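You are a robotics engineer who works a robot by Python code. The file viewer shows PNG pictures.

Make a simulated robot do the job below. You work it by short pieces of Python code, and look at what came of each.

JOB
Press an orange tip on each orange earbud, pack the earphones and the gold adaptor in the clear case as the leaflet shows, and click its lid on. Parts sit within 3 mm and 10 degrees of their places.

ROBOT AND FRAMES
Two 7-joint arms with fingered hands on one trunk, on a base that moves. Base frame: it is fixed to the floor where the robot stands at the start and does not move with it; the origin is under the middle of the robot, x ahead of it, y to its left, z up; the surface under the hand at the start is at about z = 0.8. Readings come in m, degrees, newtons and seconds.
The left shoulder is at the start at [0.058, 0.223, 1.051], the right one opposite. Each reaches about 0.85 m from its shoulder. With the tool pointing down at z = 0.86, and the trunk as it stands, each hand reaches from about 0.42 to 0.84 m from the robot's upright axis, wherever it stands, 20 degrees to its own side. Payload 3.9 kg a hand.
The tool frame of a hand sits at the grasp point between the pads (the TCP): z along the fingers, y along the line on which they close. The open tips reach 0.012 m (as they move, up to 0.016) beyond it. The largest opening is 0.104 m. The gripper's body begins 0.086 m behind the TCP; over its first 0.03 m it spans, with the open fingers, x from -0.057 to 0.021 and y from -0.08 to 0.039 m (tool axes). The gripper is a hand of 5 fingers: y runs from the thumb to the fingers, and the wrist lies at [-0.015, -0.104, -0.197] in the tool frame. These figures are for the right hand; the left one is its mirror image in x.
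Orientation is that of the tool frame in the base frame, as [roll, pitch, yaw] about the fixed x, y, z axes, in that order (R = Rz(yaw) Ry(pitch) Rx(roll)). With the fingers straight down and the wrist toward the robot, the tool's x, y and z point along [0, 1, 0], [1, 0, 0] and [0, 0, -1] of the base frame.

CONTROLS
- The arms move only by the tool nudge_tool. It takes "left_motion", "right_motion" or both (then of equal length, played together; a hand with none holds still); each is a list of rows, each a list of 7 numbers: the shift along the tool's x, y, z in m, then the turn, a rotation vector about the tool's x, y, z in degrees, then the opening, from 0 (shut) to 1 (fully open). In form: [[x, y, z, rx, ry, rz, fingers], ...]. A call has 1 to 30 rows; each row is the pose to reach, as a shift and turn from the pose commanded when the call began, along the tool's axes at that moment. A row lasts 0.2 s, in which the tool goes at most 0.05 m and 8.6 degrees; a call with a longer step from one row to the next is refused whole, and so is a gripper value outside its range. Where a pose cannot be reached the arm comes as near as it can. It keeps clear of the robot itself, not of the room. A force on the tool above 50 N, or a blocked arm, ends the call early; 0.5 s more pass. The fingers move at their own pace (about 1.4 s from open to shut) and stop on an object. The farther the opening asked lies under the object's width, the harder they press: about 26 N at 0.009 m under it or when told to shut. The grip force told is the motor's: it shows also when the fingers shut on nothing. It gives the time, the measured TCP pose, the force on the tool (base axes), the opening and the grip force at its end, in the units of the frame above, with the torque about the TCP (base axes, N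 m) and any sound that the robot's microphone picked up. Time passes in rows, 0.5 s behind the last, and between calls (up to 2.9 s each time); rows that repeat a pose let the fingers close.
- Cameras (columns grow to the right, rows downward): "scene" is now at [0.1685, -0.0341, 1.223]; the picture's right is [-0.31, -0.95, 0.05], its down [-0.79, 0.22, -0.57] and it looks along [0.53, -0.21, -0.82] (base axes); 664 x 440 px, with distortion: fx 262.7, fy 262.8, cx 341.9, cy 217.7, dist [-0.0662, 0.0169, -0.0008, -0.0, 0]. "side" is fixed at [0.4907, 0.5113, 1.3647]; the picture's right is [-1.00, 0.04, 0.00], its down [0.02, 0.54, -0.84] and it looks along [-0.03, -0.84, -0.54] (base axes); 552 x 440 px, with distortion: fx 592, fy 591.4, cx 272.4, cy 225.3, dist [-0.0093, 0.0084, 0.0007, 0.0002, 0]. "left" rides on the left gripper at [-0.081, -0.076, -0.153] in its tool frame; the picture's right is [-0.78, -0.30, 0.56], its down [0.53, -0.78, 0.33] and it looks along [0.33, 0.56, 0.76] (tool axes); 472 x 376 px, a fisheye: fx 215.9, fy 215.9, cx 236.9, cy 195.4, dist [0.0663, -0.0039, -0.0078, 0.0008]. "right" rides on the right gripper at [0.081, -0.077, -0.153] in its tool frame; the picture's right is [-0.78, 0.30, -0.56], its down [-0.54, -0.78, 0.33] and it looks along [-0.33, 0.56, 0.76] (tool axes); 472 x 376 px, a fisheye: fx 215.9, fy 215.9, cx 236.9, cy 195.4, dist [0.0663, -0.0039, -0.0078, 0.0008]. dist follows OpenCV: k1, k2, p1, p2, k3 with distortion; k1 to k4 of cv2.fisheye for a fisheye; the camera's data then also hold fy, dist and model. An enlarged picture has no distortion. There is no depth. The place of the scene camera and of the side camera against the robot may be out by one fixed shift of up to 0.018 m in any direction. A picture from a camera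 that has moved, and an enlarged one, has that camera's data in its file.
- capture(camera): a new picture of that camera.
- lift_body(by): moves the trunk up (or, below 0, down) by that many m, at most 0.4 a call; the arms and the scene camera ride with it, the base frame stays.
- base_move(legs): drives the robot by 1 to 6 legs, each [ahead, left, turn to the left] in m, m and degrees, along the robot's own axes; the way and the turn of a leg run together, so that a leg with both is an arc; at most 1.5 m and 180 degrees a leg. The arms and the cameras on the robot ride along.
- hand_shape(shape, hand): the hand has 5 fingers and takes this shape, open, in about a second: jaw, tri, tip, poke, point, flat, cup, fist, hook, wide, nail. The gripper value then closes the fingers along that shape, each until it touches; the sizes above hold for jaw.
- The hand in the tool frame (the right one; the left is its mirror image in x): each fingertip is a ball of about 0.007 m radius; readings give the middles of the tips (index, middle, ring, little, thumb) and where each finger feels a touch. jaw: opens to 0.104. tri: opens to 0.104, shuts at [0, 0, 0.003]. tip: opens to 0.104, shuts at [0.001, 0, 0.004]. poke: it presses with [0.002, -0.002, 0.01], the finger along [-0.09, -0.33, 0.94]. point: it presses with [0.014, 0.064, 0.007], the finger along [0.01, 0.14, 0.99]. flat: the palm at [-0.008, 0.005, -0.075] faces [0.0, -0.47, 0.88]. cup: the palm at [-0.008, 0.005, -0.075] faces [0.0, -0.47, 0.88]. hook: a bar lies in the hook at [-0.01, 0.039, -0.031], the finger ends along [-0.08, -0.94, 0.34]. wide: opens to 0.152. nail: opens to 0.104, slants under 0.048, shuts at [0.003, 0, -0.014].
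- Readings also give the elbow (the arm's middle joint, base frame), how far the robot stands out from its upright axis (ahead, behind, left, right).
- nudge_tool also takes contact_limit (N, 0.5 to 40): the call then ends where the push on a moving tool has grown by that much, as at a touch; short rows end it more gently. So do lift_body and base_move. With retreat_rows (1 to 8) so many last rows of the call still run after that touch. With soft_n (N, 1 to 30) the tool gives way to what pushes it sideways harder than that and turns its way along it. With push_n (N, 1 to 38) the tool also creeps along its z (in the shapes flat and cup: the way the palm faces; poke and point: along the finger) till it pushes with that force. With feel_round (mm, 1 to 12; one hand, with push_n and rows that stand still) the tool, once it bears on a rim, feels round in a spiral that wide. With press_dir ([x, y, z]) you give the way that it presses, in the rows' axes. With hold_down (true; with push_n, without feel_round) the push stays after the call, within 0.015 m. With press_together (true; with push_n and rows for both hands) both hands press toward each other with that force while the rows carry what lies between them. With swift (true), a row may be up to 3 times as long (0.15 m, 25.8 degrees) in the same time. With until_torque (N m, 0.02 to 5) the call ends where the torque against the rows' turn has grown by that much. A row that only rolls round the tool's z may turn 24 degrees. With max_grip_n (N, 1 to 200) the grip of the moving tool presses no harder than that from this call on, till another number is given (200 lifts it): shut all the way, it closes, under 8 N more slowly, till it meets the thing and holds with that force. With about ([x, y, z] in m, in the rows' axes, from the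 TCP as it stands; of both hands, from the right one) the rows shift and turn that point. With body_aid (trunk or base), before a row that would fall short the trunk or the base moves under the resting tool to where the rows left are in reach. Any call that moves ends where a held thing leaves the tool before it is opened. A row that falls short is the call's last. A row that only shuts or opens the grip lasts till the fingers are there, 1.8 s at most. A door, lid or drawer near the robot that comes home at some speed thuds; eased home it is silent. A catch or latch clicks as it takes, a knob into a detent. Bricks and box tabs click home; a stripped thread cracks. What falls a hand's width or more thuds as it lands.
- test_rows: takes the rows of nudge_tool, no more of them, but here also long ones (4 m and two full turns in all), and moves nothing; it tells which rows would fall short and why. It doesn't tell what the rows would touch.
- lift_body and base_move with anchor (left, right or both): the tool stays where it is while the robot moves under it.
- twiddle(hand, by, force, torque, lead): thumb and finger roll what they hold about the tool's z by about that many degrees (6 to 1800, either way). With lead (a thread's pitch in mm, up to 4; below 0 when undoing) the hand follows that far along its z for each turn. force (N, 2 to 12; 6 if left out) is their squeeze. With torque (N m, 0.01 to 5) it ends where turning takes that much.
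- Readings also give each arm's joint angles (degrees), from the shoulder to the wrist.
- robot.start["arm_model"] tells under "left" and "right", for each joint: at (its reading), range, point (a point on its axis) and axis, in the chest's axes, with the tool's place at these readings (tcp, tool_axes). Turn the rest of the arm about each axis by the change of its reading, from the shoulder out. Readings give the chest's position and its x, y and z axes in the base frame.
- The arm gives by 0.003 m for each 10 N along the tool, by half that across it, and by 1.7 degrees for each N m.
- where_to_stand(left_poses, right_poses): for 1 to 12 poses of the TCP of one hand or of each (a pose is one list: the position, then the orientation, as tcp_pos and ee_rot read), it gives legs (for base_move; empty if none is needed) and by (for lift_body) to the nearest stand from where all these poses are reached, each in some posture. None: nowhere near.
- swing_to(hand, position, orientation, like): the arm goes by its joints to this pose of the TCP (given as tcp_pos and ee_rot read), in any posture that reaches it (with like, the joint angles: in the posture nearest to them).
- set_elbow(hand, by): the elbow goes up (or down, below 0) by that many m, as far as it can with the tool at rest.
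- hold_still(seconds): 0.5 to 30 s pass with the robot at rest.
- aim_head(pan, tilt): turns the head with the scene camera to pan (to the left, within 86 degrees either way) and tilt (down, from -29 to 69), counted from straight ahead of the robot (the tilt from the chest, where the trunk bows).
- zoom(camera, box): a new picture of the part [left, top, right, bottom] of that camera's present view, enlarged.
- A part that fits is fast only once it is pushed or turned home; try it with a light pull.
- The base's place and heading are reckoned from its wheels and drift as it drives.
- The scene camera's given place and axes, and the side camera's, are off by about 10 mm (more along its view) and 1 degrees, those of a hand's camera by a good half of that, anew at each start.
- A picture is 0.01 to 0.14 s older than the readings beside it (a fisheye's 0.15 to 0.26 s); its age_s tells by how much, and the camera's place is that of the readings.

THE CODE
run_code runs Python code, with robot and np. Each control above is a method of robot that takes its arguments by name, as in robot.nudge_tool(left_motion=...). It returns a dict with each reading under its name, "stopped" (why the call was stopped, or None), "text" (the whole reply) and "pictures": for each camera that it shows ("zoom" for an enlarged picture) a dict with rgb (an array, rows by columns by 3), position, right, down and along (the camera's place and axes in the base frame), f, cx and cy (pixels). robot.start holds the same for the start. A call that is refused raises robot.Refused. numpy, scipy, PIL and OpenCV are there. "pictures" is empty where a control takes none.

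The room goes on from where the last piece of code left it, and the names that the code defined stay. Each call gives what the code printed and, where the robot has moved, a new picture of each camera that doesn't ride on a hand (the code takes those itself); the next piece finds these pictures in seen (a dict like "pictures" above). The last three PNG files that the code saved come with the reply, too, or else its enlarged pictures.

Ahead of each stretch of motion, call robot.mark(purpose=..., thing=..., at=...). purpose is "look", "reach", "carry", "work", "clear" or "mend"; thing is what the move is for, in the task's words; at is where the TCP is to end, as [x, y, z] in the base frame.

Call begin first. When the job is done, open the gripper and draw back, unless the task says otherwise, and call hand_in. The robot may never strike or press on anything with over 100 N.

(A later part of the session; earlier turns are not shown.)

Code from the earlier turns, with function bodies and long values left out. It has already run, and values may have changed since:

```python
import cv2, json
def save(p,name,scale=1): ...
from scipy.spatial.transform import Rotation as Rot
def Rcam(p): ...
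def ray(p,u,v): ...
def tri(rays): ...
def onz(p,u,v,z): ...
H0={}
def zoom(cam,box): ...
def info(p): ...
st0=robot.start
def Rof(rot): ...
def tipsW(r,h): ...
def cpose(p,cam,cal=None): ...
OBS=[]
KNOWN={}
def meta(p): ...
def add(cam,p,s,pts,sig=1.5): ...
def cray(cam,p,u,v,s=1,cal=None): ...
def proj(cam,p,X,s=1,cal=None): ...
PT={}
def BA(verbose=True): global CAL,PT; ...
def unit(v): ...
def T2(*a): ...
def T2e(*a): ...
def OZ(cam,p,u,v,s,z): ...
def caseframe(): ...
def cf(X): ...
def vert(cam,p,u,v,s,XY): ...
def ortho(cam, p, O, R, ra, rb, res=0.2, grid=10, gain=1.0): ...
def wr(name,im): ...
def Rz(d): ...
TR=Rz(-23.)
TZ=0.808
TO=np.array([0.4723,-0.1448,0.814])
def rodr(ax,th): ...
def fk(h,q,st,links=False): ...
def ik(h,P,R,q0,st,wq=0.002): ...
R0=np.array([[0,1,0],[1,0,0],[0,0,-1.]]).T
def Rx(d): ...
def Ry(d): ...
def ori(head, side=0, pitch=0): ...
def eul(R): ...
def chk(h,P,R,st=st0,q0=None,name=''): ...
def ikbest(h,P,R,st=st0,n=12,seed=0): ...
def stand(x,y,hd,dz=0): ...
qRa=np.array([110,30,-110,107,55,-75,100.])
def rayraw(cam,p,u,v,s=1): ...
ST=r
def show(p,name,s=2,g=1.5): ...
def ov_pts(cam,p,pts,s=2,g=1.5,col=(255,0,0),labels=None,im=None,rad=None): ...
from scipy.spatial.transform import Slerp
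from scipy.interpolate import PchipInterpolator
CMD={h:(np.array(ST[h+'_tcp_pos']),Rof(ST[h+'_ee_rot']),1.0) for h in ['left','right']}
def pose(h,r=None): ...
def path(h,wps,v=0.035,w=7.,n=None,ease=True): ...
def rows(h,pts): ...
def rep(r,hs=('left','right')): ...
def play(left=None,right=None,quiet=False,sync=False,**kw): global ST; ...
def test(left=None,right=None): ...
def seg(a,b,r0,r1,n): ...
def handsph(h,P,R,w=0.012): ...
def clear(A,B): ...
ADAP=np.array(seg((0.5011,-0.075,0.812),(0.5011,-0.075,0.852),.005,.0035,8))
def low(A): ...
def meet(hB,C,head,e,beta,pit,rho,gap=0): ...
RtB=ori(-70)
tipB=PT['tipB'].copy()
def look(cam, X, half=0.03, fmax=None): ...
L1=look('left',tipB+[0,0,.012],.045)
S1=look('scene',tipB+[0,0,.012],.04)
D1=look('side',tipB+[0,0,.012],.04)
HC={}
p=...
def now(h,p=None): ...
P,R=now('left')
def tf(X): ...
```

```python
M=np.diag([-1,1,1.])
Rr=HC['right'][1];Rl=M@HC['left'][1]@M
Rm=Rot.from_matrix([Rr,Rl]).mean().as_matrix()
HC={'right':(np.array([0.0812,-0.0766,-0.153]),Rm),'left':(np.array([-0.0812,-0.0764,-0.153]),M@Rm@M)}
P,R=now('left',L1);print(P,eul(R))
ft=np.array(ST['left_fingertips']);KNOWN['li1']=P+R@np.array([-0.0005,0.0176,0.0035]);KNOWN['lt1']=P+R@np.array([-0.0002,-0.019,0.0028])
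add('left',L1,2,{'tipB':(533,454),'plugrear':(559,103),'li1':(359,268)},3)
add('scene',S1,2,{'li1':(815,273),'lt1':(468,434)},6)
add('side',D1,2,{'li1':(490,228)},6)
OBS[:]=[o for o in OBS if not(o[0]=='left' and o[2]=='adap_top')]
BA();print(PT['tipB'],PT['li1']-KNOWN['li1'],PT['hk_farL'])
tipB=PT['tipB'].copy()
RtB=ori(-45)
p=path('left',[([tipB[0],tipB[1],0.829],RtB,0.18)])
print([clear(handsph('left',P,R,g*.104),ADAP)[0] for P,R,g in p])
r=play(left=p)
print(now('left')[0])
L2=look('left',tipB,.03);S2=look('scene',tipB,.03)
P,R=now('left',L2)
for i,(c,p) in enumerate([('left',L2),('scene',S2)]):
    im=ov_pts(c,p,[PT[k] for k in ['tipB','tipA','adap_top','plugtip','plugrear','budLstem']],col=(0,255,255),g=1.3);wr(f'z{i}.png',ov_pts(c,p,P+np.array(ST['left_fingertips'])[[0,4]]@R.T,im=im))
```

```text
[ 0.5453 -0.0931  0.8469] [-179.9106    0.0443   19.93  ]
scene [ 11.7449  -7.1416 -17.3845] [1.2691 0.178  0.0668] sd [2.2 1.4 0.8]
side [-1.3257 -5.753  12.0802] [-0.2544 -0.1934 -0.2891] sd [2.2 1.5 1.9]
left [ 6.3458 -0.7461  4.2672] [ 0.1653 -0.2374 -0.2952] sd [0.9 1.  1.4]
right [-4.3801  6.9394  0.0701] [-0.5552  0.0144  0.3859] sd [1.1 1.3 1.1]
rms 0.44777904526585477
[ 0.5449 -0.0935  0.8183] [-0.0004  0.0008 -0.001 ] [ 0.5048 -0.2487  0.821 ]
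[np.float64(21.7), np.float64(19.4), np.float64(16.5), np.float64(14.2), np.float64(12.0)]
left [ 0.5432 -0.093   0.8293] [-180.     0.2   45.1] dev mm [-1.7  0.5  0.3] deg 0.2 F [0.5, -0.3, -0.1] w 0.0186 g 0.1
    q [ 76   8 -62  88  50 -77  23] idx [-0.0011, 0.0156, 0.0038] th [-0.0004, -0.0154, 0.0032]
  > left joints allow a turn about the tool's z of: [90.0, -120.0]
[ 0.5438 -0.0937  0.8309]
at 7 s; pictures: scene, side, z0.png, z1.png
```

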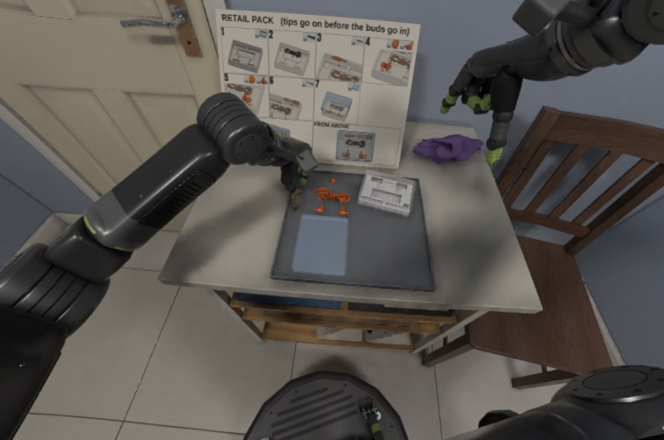

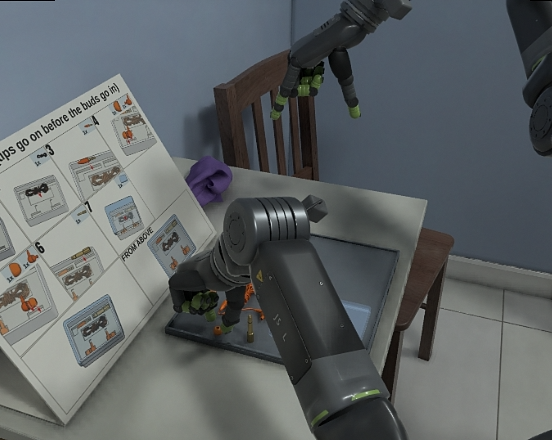

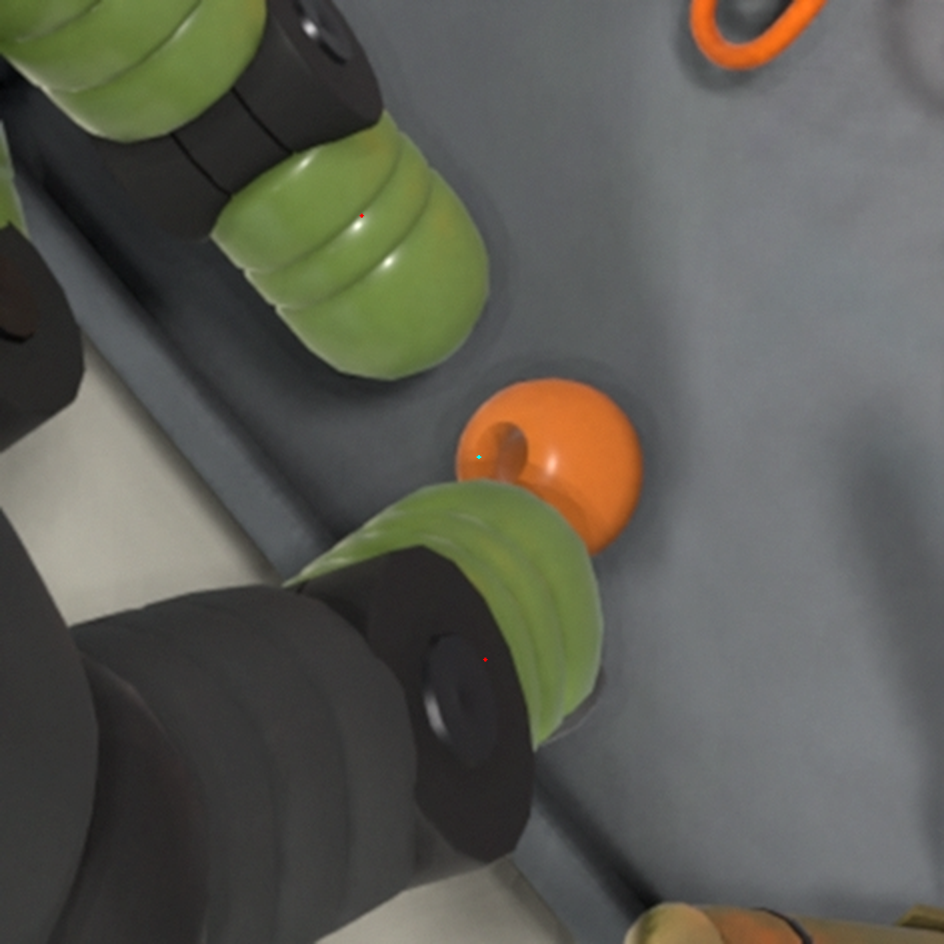

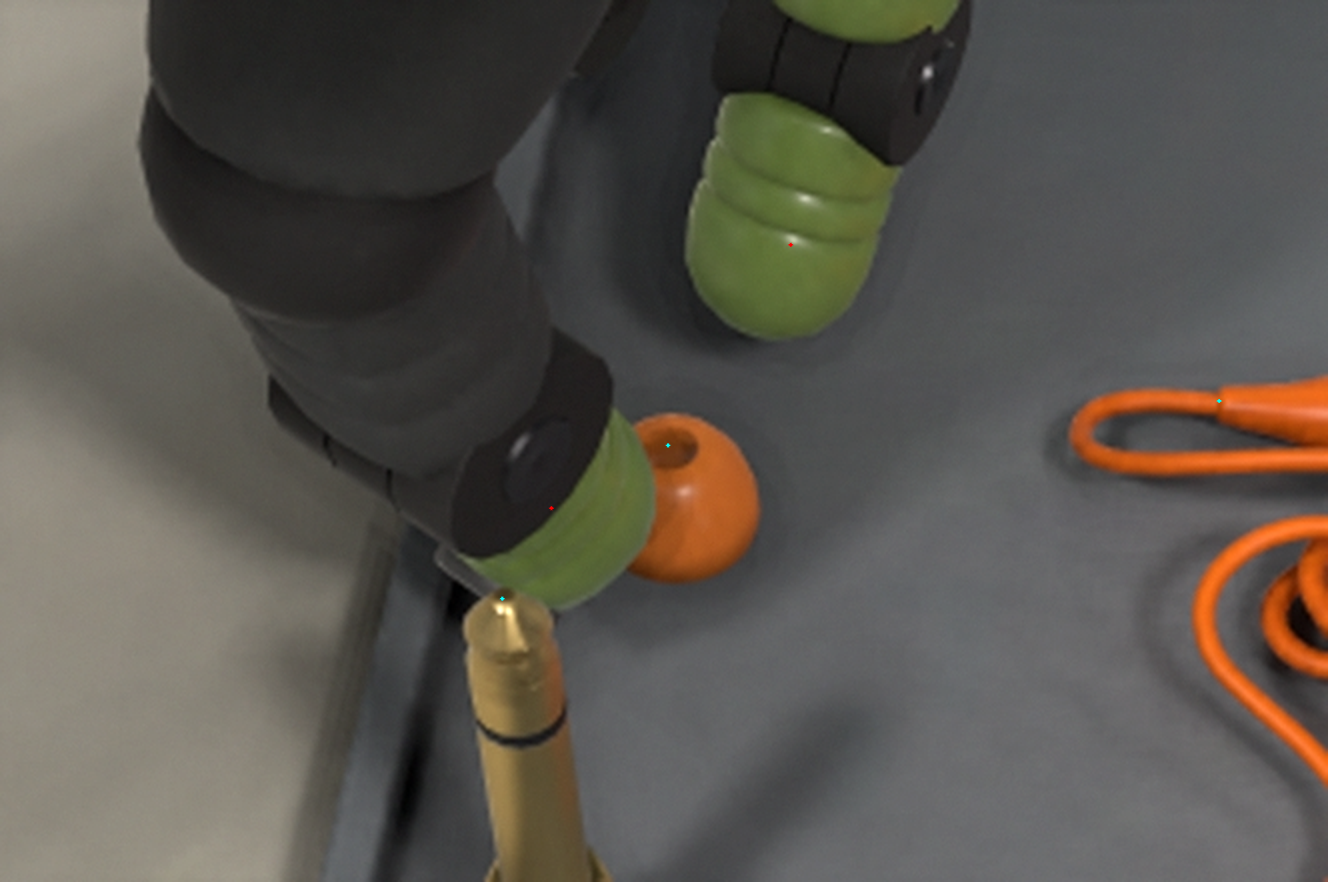

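```python
print(info(L2))
t=robot.test_rows(left_motion=[[0,0,0,0,0,0,0.18]]);print(t['text'],t.keys())
L3=look('left',tipB,.04);D3=look('side',tipB,.03)
print(info(L3))
P,R=now('left',L3);print(P,eul(R))
for i,(c,p) in enumerate([('left',L3),('side',D3)]):
    im=ov_pts(c,p,[PT[k] for k in ['tipB','tipA','adap_top','plugtip','plugrear','budLstem']],col=(0,255,255),g=1.3);wr(f'z{i}.png',ov_pts(c,p,P+np.array(ST['left_fingertips'])[[0,4]]@R.T,im=im))
```

```text
{'position': array([ 0.4324, -0.0973,  0.9839]), 'right': array([-0.759 , -0.3392, -0.5557]), 'down': array([-0.1727,  0.9279, -0.3304]), 'along': array([ 0.6277, -0.1549, -0.7629]), 'f': 1469.9, 'cx': 242.1, 'cy': -79.0, 'age_s': 0.193}
every row is in reach
left fingertips at the last pose, as now bent (base frame): [[0.553, -0.104, 0.826], [0.547, -0.083, 0.877], [0.556, -0.07, 0.886], [0.563, -0.061, 0.892], [0.532, -0.081, 0.827]] dict_keys(['stopped', 'text', 'every row is in reach', 'left fingertips at the last pose, as now bent (base frame)', 'pictures'])
{'position': array([ 0.4324, -0.0973,  0.9839]), 'right': array([-0.759 , -0.3392, -0.5557]), 'down': array([-0.1727,  0.9279, -0.3304]), 'along': array([ 0.6277, -0.1549, -0.7629]), 'f': 1091.8, 'cx': 240.8, 'cy': -3.3, 'age_s': 0.193}
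[ 0.5438 -0.0937  0.8309] [-179.9434   -0.0486   45.0074]
at 7 s; pictures: scene, side, z0.png, z1.png
```

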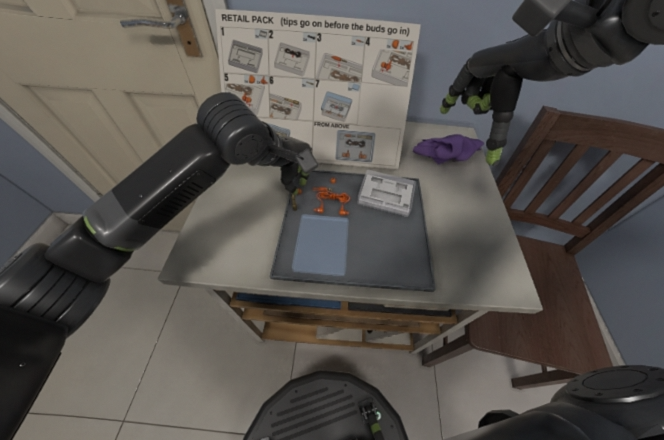

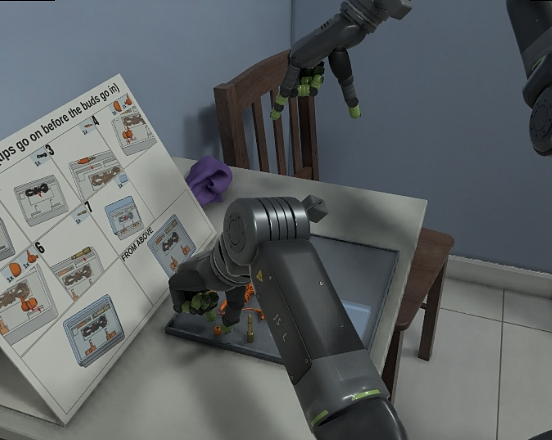

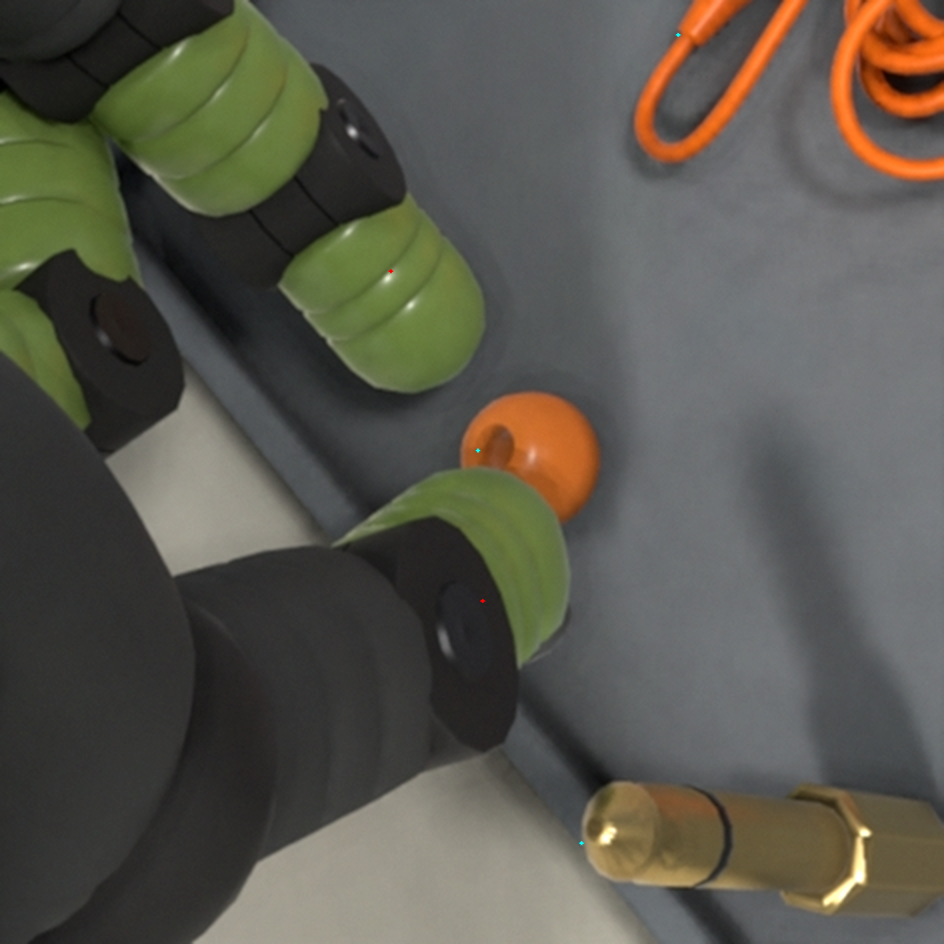

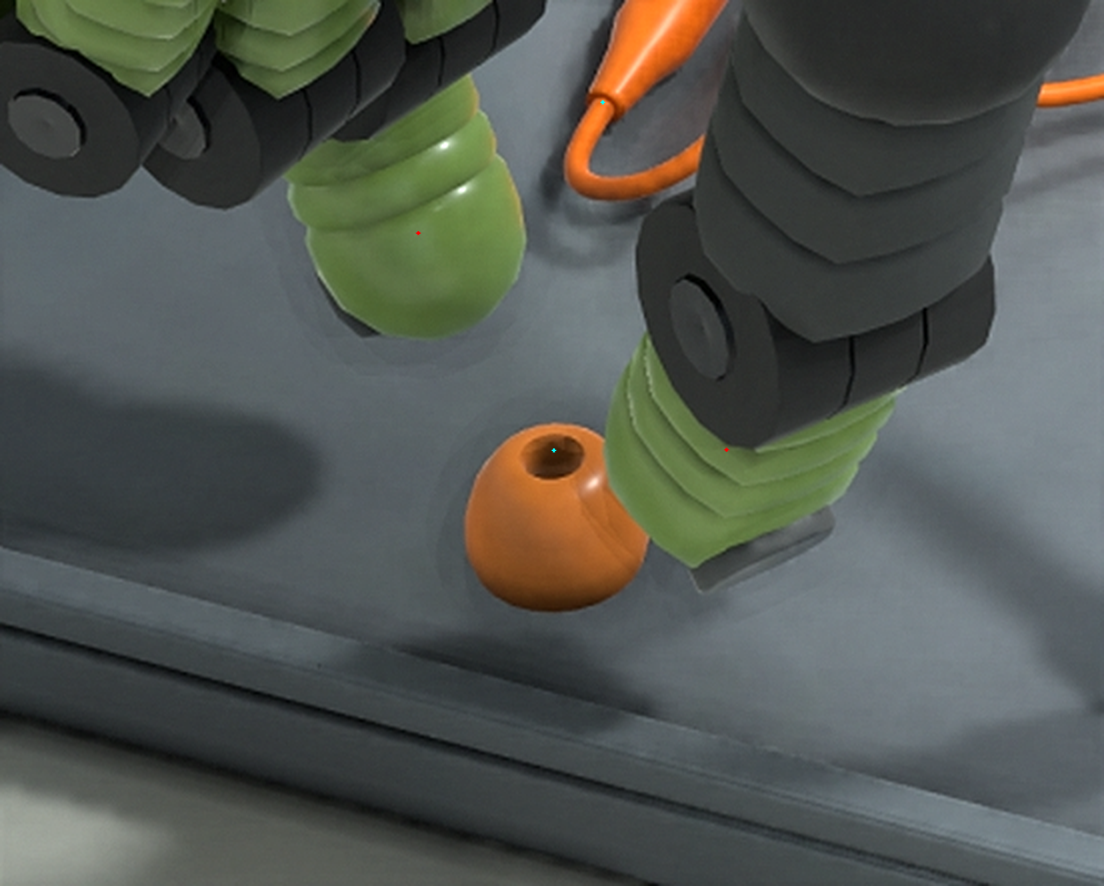

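```python
def still(t=0.5,hs=('left','right')):
    global ST
    ST=robot.hold_still(seconds=t);rep(ST,hs);return ST
still(0.5,['left'])
L3=look('left',tipB,.04)
P,R=now('left',L3);print(P,eul(R))
im=ov_pts('left',L3,[PT[k] for k in ['tipB','tipA','adap_top','plugtip','plugrear','budLstem']],col=(0,255,255),g=1.3);wr('z0.png',ov_pts('left',L3,P+np.array(ST['left_fingertips'])[[0,4]]@R.T,im=im))
```

```text
left [ 0.5432 -0.0929  0.8291] [-179.9    0.1   45. ] dev mm [-1.7  0.6  0.1] deg 0.1 F [-0.4, -0.3, 0.5] w 0.0185 g 0.0
    q [ 76   8 -62  88  50 -77  23] idx [0.0008, 0.016, 0.004] th [0.0005, -0.0168, 0.003]
  > left_mean force: [0.01, -0.16, 0.12]
  > right_mean force: [0.02, 0.15, -0.2]
[ 0.5439 -0.0935  0.8307] [-179.8971   -0.0804   44.9733]
at 8 s; pictures: scene, side, z0.png
```

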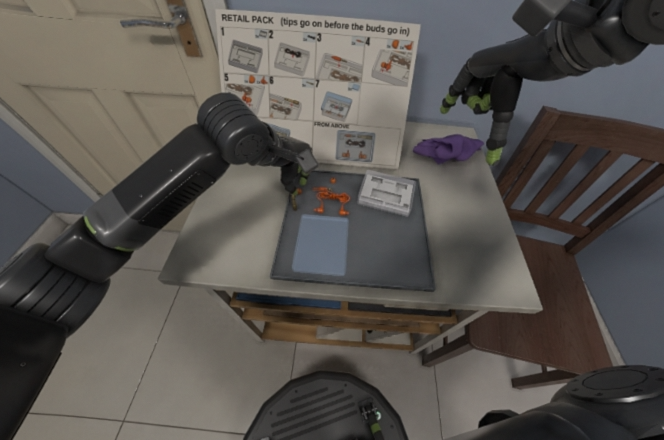

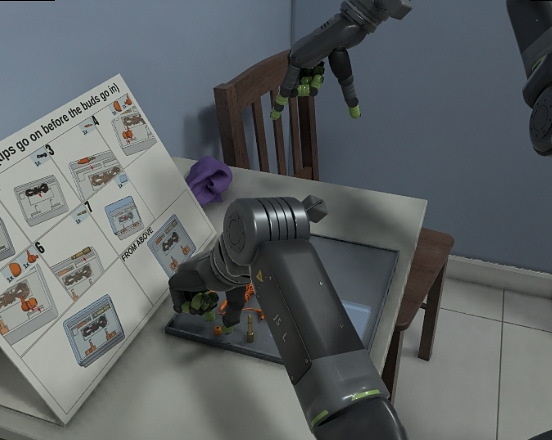

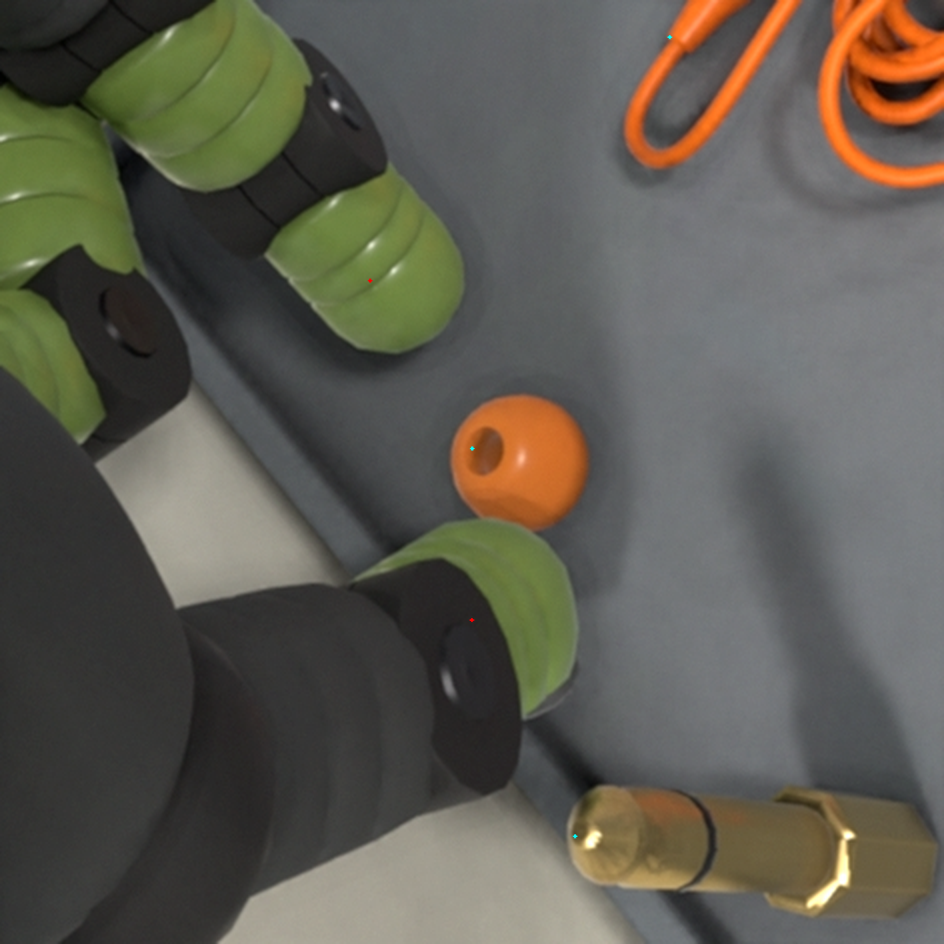

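```python
I=T2e(('scene',S2,778,248,2),('side',D3,417,235,2),('left',L3,391,278,2));print(I)
T=T2e(('scene',S2,670,447,2),('side',D3,553,457,2),('left',L3,485,451,2));print(T)
Th=T2e(('scene',S2,544,497,2),('side',D3,733,445,2),('left',L3,483,615,2));print(Th)
Rl_=CMD['left'][1];mid=(I[0]+Th[0])/2
print('tip rel. to pinch middle (tool)',Rl_.T@(T[0]-mid)*1e3,'mid-cmd',(mid-CMD['left'][0])*1e3)
```

```text
(array([ 0.5538, -0.1049,  0.827 ]), array([0.37, 0.39, 0.5 ]))
(array([ 0.5448, -0.0937,  0.8175]), array([0.46, 0.17, 0.62]))
(array([ 0.5319, -0.0823,  0.8288]), array([0.79, 0.27, 0.97]))
tip rel. to pinch middle (tool) [ 1.3078  1.4111 10.4149] mid-cmd [-2.0094 -0.1047 -1.1166]
at 8 s; pictures: none, as the robot has not moved
```

```python
def lin(h,P=None,R=None,g=None,n=1,start=None):
    P0,R0_,g0=start or CMD[h];P=P0 if P is None else np.array(P,float);R=R0_ if R is None else R;g=g0 if g is None else g
    sl=Slerp([0,1],Rot.from_matrix([R0_,R]));return [(P0+(P-P0)*(i+1)/n,sl((i+1)/n).as_matrix(),g) for i in range(n)]
P0=CMD['left'][0]+[0.0015,0.0002,0]
p=lin('left',[P0[0],P0[1],0.824],n=1);p+=lin('left',[P0[0],P0[1],0.8165],n=5,start=p[-1])
r=play(left=p,contact_limit=2.5)
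L3=look('left',tipB,.03);S2=look('scene',tipB,.03);D3=look('side',tipB,.03)
show(L3,'z0.png',1.5,1.3);show(S2,'z1.png',1.5,1.3);show(D3,'z2.png',1.5,1.3);print(now('left',L3)[0])
```

```text
left [ 0.5451 -0.0933  0.8211] [-179.9    0.1   45. ] dev mm [0. 0. 0.] deg 0.0 F [0.5, -0.2, 0.7] w 0.0189 g 0.1
    q [ 75   8 -63  88  49 -76  23] idx [0.0008, 0.016, 0.004] th [0.0005, -0.0168, 0.003]
  > left_touch: [[-0.0025, 0.0185, 0.0123], -, -, -, -]
  > left joints allow a turn about the tool's z of: [90.0, -120.0]
  > stopped in row 6 (left hand): the force on the tool changed by as much as was asked; the commanded pose now lies on the row's line, as far along as the tool got
STOPPED stopped in row 6 (left hand): the force on the tool changed by as much as was asked; the commanded pose now lies on the row's line, as far along as the tool got
[ 0.5452 -0.0932  0.8213]
at 10 s; pictures: scene, side, z0.png, z1.png, z2.png
```

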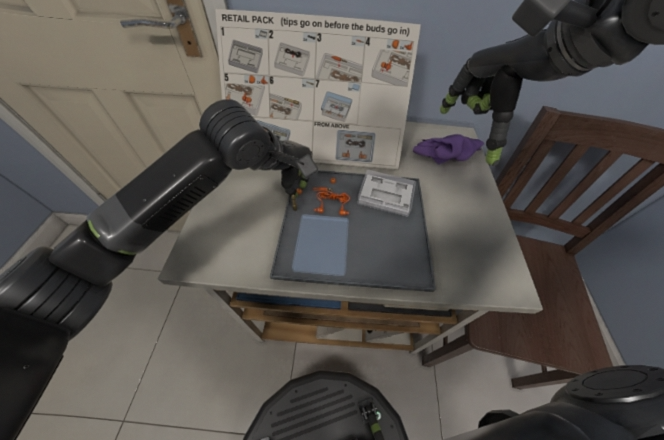

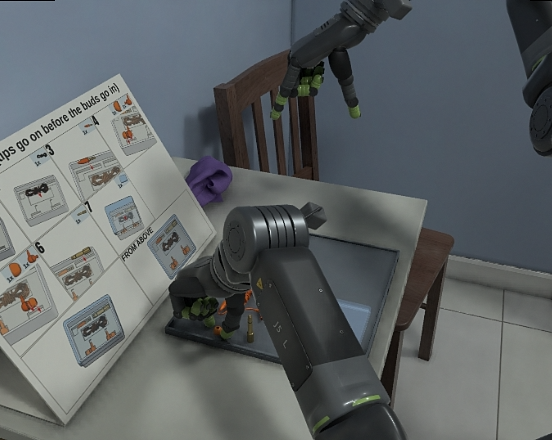

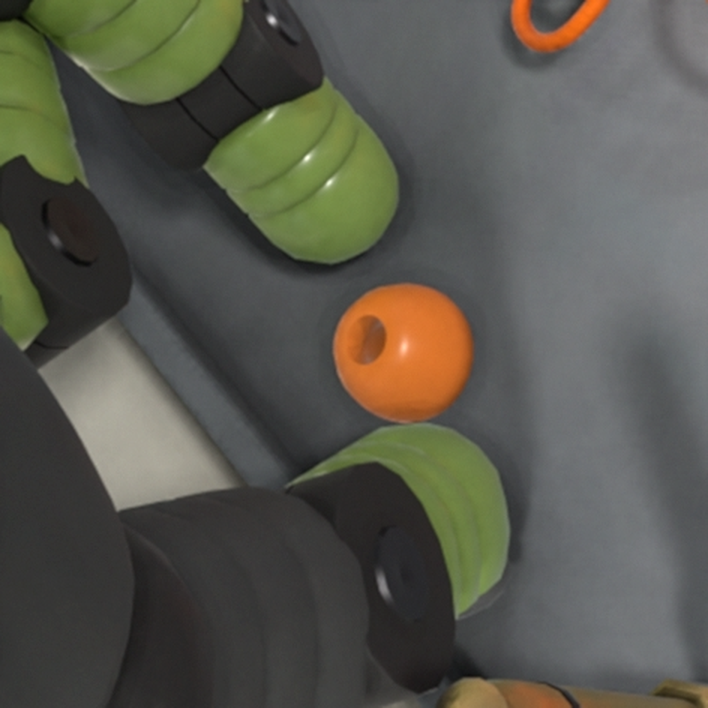

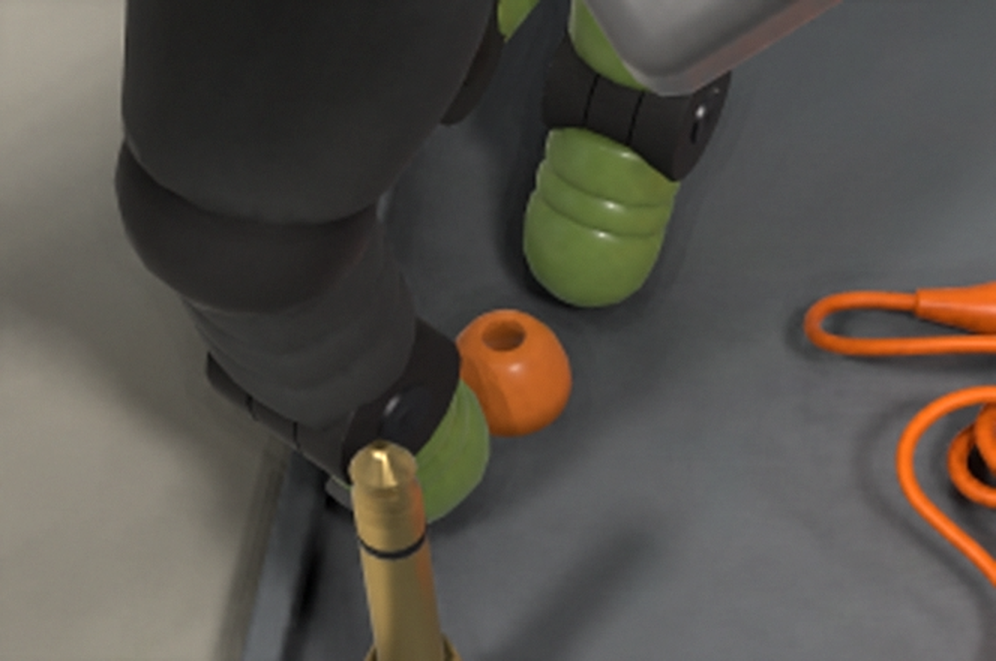

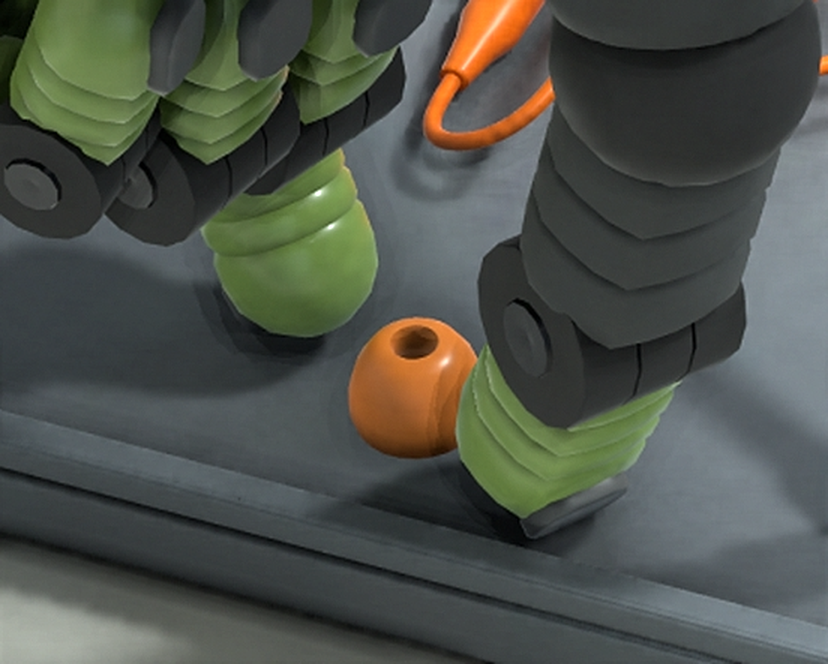

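```python
I=T2e(('scene',S2,592,238,1.5),('side',D3,296,258,1.5),('left',L3,325,190,1.5));print(I)
T=T2e(('scene',S2,503,335,1.5),('side',D3,415,343,1.5),('left',L3,366,340,1.5));print(T)
print(CMD['left'][1].T@(T[0]-I[0])*1e3)
CMD['left']=(np.array([P0[0],P0[1],0.8211]),RtB,0.18)
r=play(left=lin('left',g=0.0,n=4),max_grip_n=7)
still(0.5,['left'])
L3=look('left',tipB,.03);S2=look('scene',tipB,.03);D3=look('side',tipB,.03)
show(L3,'z0.png',1.5,1.3);show(S2,'z1.png',1.5,1.3);show(D3,'z2.png',1.5,1.3);print(now('left',L3)[0])
```

```text
(array([ 0.5558, -0.1049,  0.8172]), array([0.17, 0.51, 0.67]))
(array([ 0.5448, -0.0935,  0.8176]), array([0.25, 0.08, 0.32]))
[  0.3103 -15.777   -0.3726]
left [ 0.5437 -0.0937  0.8218] [-179.8    0.1   44.9] dev mm [-2.7 -0.4  0.7] deg 0.2 F [-0.1, -1.0, 3.3] w 0.0025 g 5.2
    q [ 75   8 -63  88  49 -76  23] idx [-0.0006, 0.0086, 0.0048] th [-0.0006, -0.0098, 0.0029]
  > left_mean force: [0.54, -0.74, 2.02]
  > left_touch: [[0.0002, 0.004, 0.0072], -, -, -, [0.0011, -0.0061, 0.0064]]
  > right_mean force: [0.01, -0.14, -0.19]
  > left joints allow a turn about the tool's z of: [90.0, -120.0]
left [ 0.5438 -0.0937  0.8218] [-179.8    0.1   44.9] dev mm [-2.6 -0.4  0.7] deg 0.2 F [-0.2, -1.7, 3.3] w 0.0024 g 5.0
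    q [ 75   8 -63  88  49 -76  23] idx [-0.0006, 0.0086, 0.0048] th [-0.0006, -0.0098, 0.0029]
  > left_mean force: [0.78, -1.0, 2.9]
  > left_touch: [[-0.0001, 0.0038, 0.0072], -, -, -, [0.0015, -0.0057, 0.006]]
  > right_mean force: [-0.1, 0.16, -0.46]
[ 0.5448 -0.0931  0.8214]
at 12 s; pictures: scene, side, z0.png, z1.png, z2.png
```

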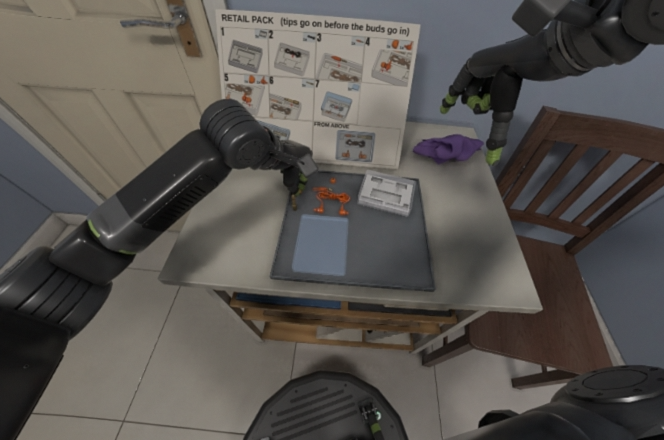

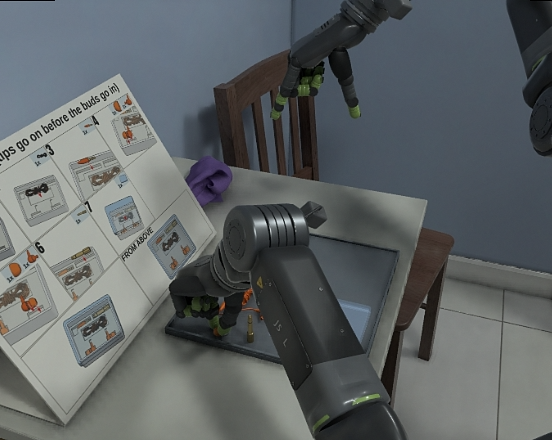

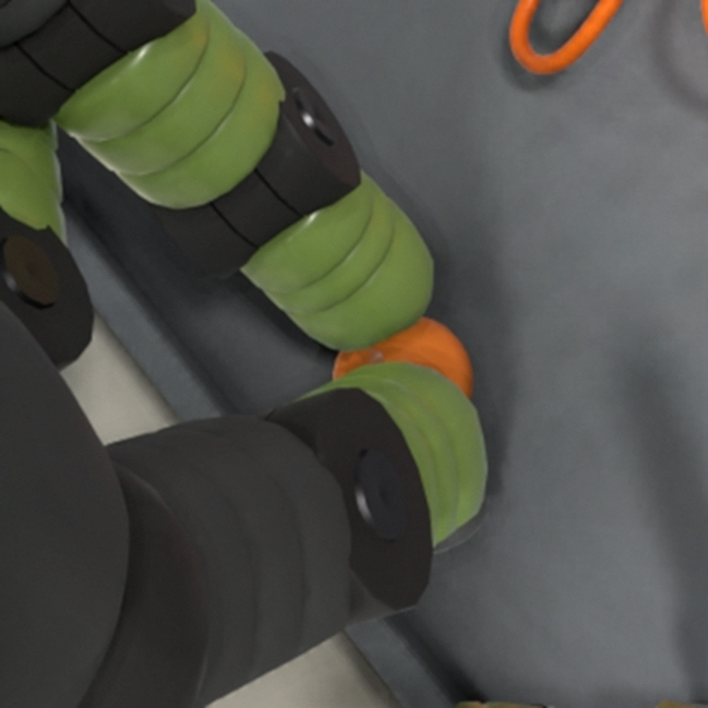

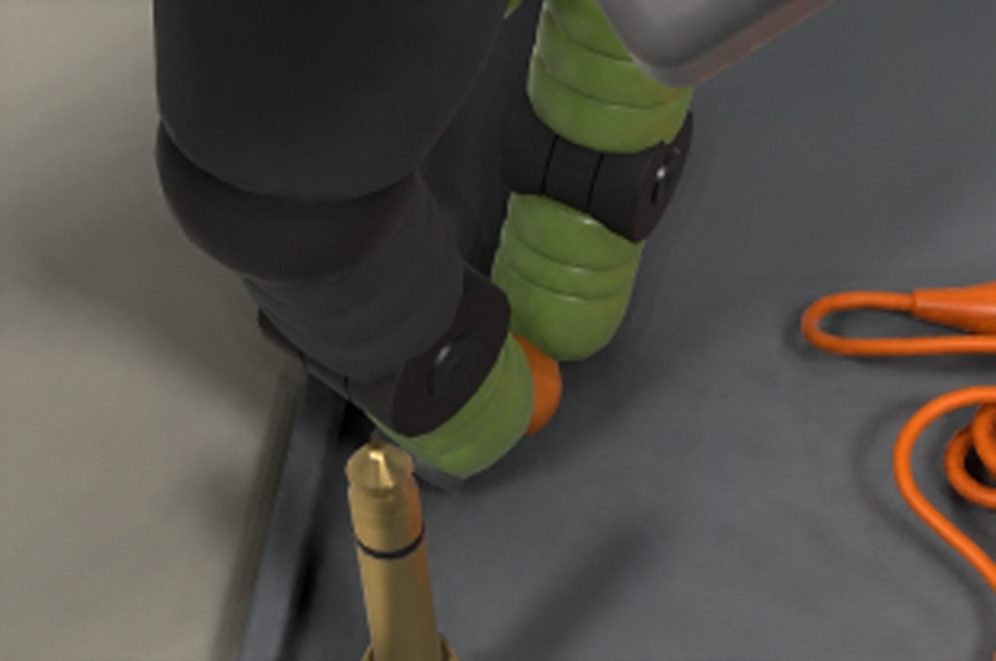

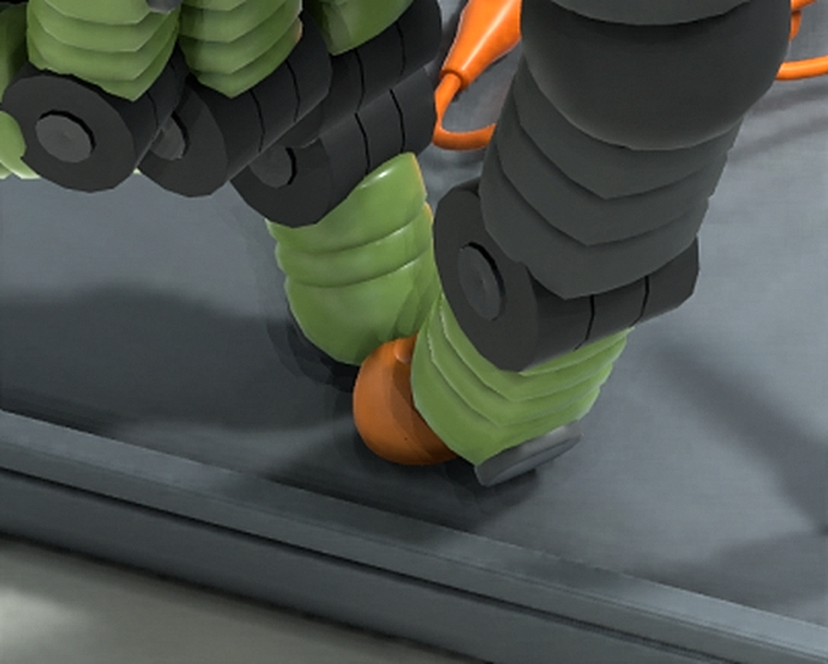

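```python
robot.mark(purpose='carry',thing='orange tip',at=[0.50,-0.10,0.89])
r=play(left=lin('left',CMD['left'][0]+[0,0,0.006],n=3))
La=look('left',now('left')[0],.02)
still(1.0,['left'])
L3=look('left',now('left')[0],.02);D3=look('side',tipB,.025)
show(La,'z0.png',1.5,1.3);show(L3,'z1.png',1.5,1.3);show(D3,'z2.png',1.5,1.3)
```

```text
left [ 0.5441 -0.0926  0.8258] [-179.7    0.1   44.9] dev mm [-2.3  0.7 -1.3] deg 0.3 F [0.1, 0.1, -0.1] w 0.0017 g 3.9
    q [ 76   8 -63  88  50 -76  23] idx [-0.002, 0.0024, 0.0031] th [0.0004, -0.0065, 0.0022]
  > left joints allow a turn about the tool's z of: [90.0, -120.0]
left [ 0.5441 -0.0927  0.8257] [-179.7    0.    44.9] dev mm [-2.3  0.6 -1.4] deg 0.3 F [0.3, 0.6, 0.4] w 0.0004 g 6.8
    q [ 76   8 -63  88  49 -76  23] idx [-0.002, 0.0013, 0.0027] th [0.0004, -0.0065, 0.0023]
  > left_mean force: [0.29, 0.22, 0.13]
  > right_mean force: [0.06, -0.14, 0.17]
at 14 s; pictures: scene, side, z0.png, z1.png, z2.png
```

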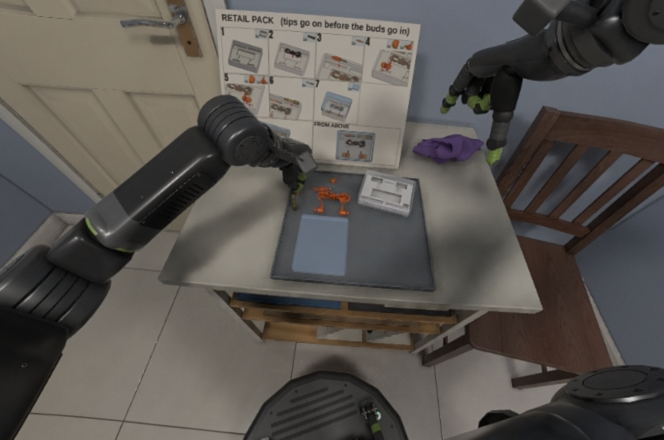

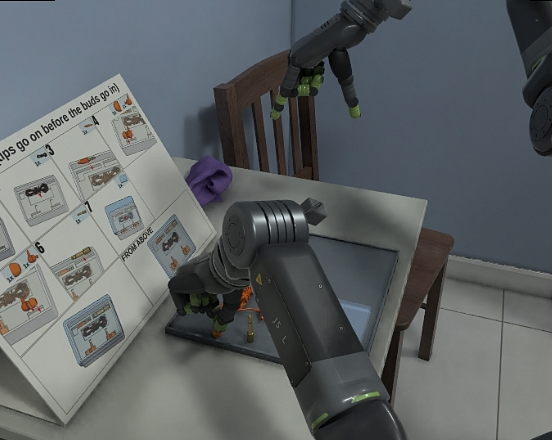

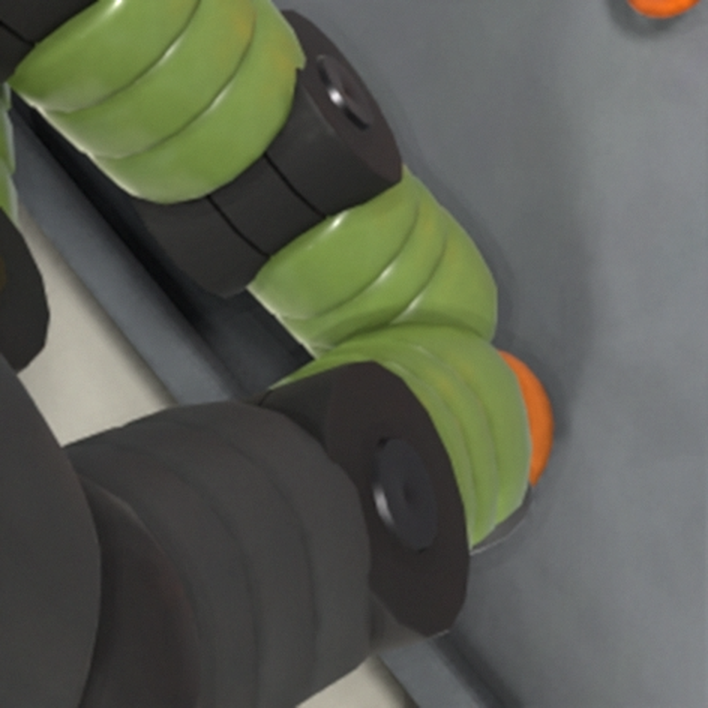

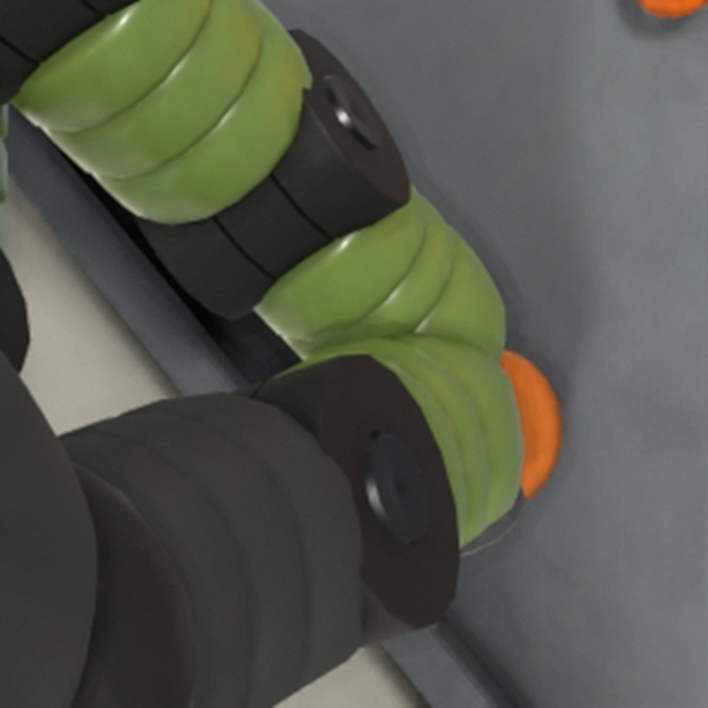

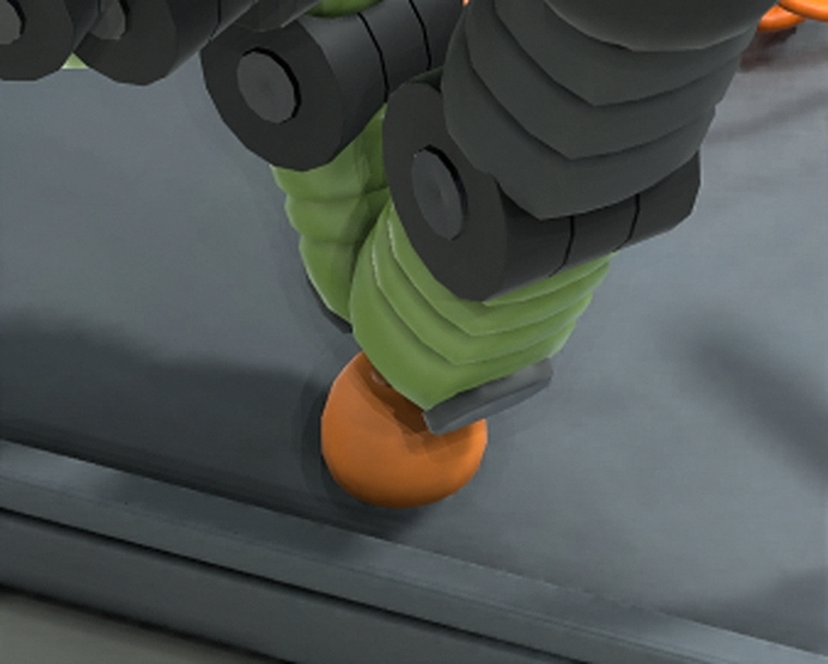

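```python
robot.mark(purpose='mend',thing='orange tip',at=[0.545,-0.0935,0.875])
r=play(left=lin('left',CMD['left'][0]+[0,0,0.046],g=0.2,n=3),quiet=True)
ST=robot.hand_shape(shape='nail',hand='left');CMD['left']=(CMD['left'][0],CMD['left'][1],1.0);rep(ST,['left'])
robot.mark(purpose='reach',thing='orange tip',at=[0.545,-0.0935,0.81])
p=lin('left',g=0.21,n=4);p+=lin('left',CMD['left'][0]+[0,0,-0.025],n=3,start=p[-1]);p+=[p[-1]]*2
r=play(left=p);print(r['left_fingertips'])
X=tipsW(ST,'left')[[0,4]].mean(0)
L3=look('left',X,.045);S2=look('scene',X,.04);D3=look('side',X,.04)
for i,(c,p) in enumerate([('left',L3),('scene',S2),('side',D3)]): wr(f'z{i}.png',ov_pts(c,p,tipsW(ST,'left')[[0,4]],g=1.5))
```

```text
left [ 0.5447 -0.0916  0.8723] [-179.8    0.1   44.9] dev mm [-1.7  1.7 -0.8] deg 0.2 F [-0.2, 0.5, -0.5] w 0.0987 g 0.0
    q [ 80   8 -60  88  52 -81  23] idx [0.0001, 0.0585, 0.0029] th [-0.0002, -0.0597, 0.0024]
left [ 0.5452 -0.0929  0.8481] [-179.8    0.1   44.9] dev mm [-1.2  0.4 -0. ] deg 0.2 F [0.8, 0.4, -0.5] w 0.0214 g 0.0
    q [ 77   8 -61  88  51 -79  23] idx [-0.0015, 0.0177, -0.0128] th [-0.0021, -0.0186, -0.0167]
  > left_mean force: [0.21, -0.18, -0.16]
  > right_mean force: [-0.28, 0.04, 0.07]
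  > left joints allow a turn about the tool's z of: [90.0, -120.0]
[[-0.0015, 0.0177, -0.0128], [0.009, -0.0044, -0.0466], [0.0253, -0.0072, -0.0554], [0.037, -0.0083, -0.0621], [-0.0021, -0.0186, -0.0167]]
at 19 s; pictures: scene, side, z0.png, z1.png, z2.png
```

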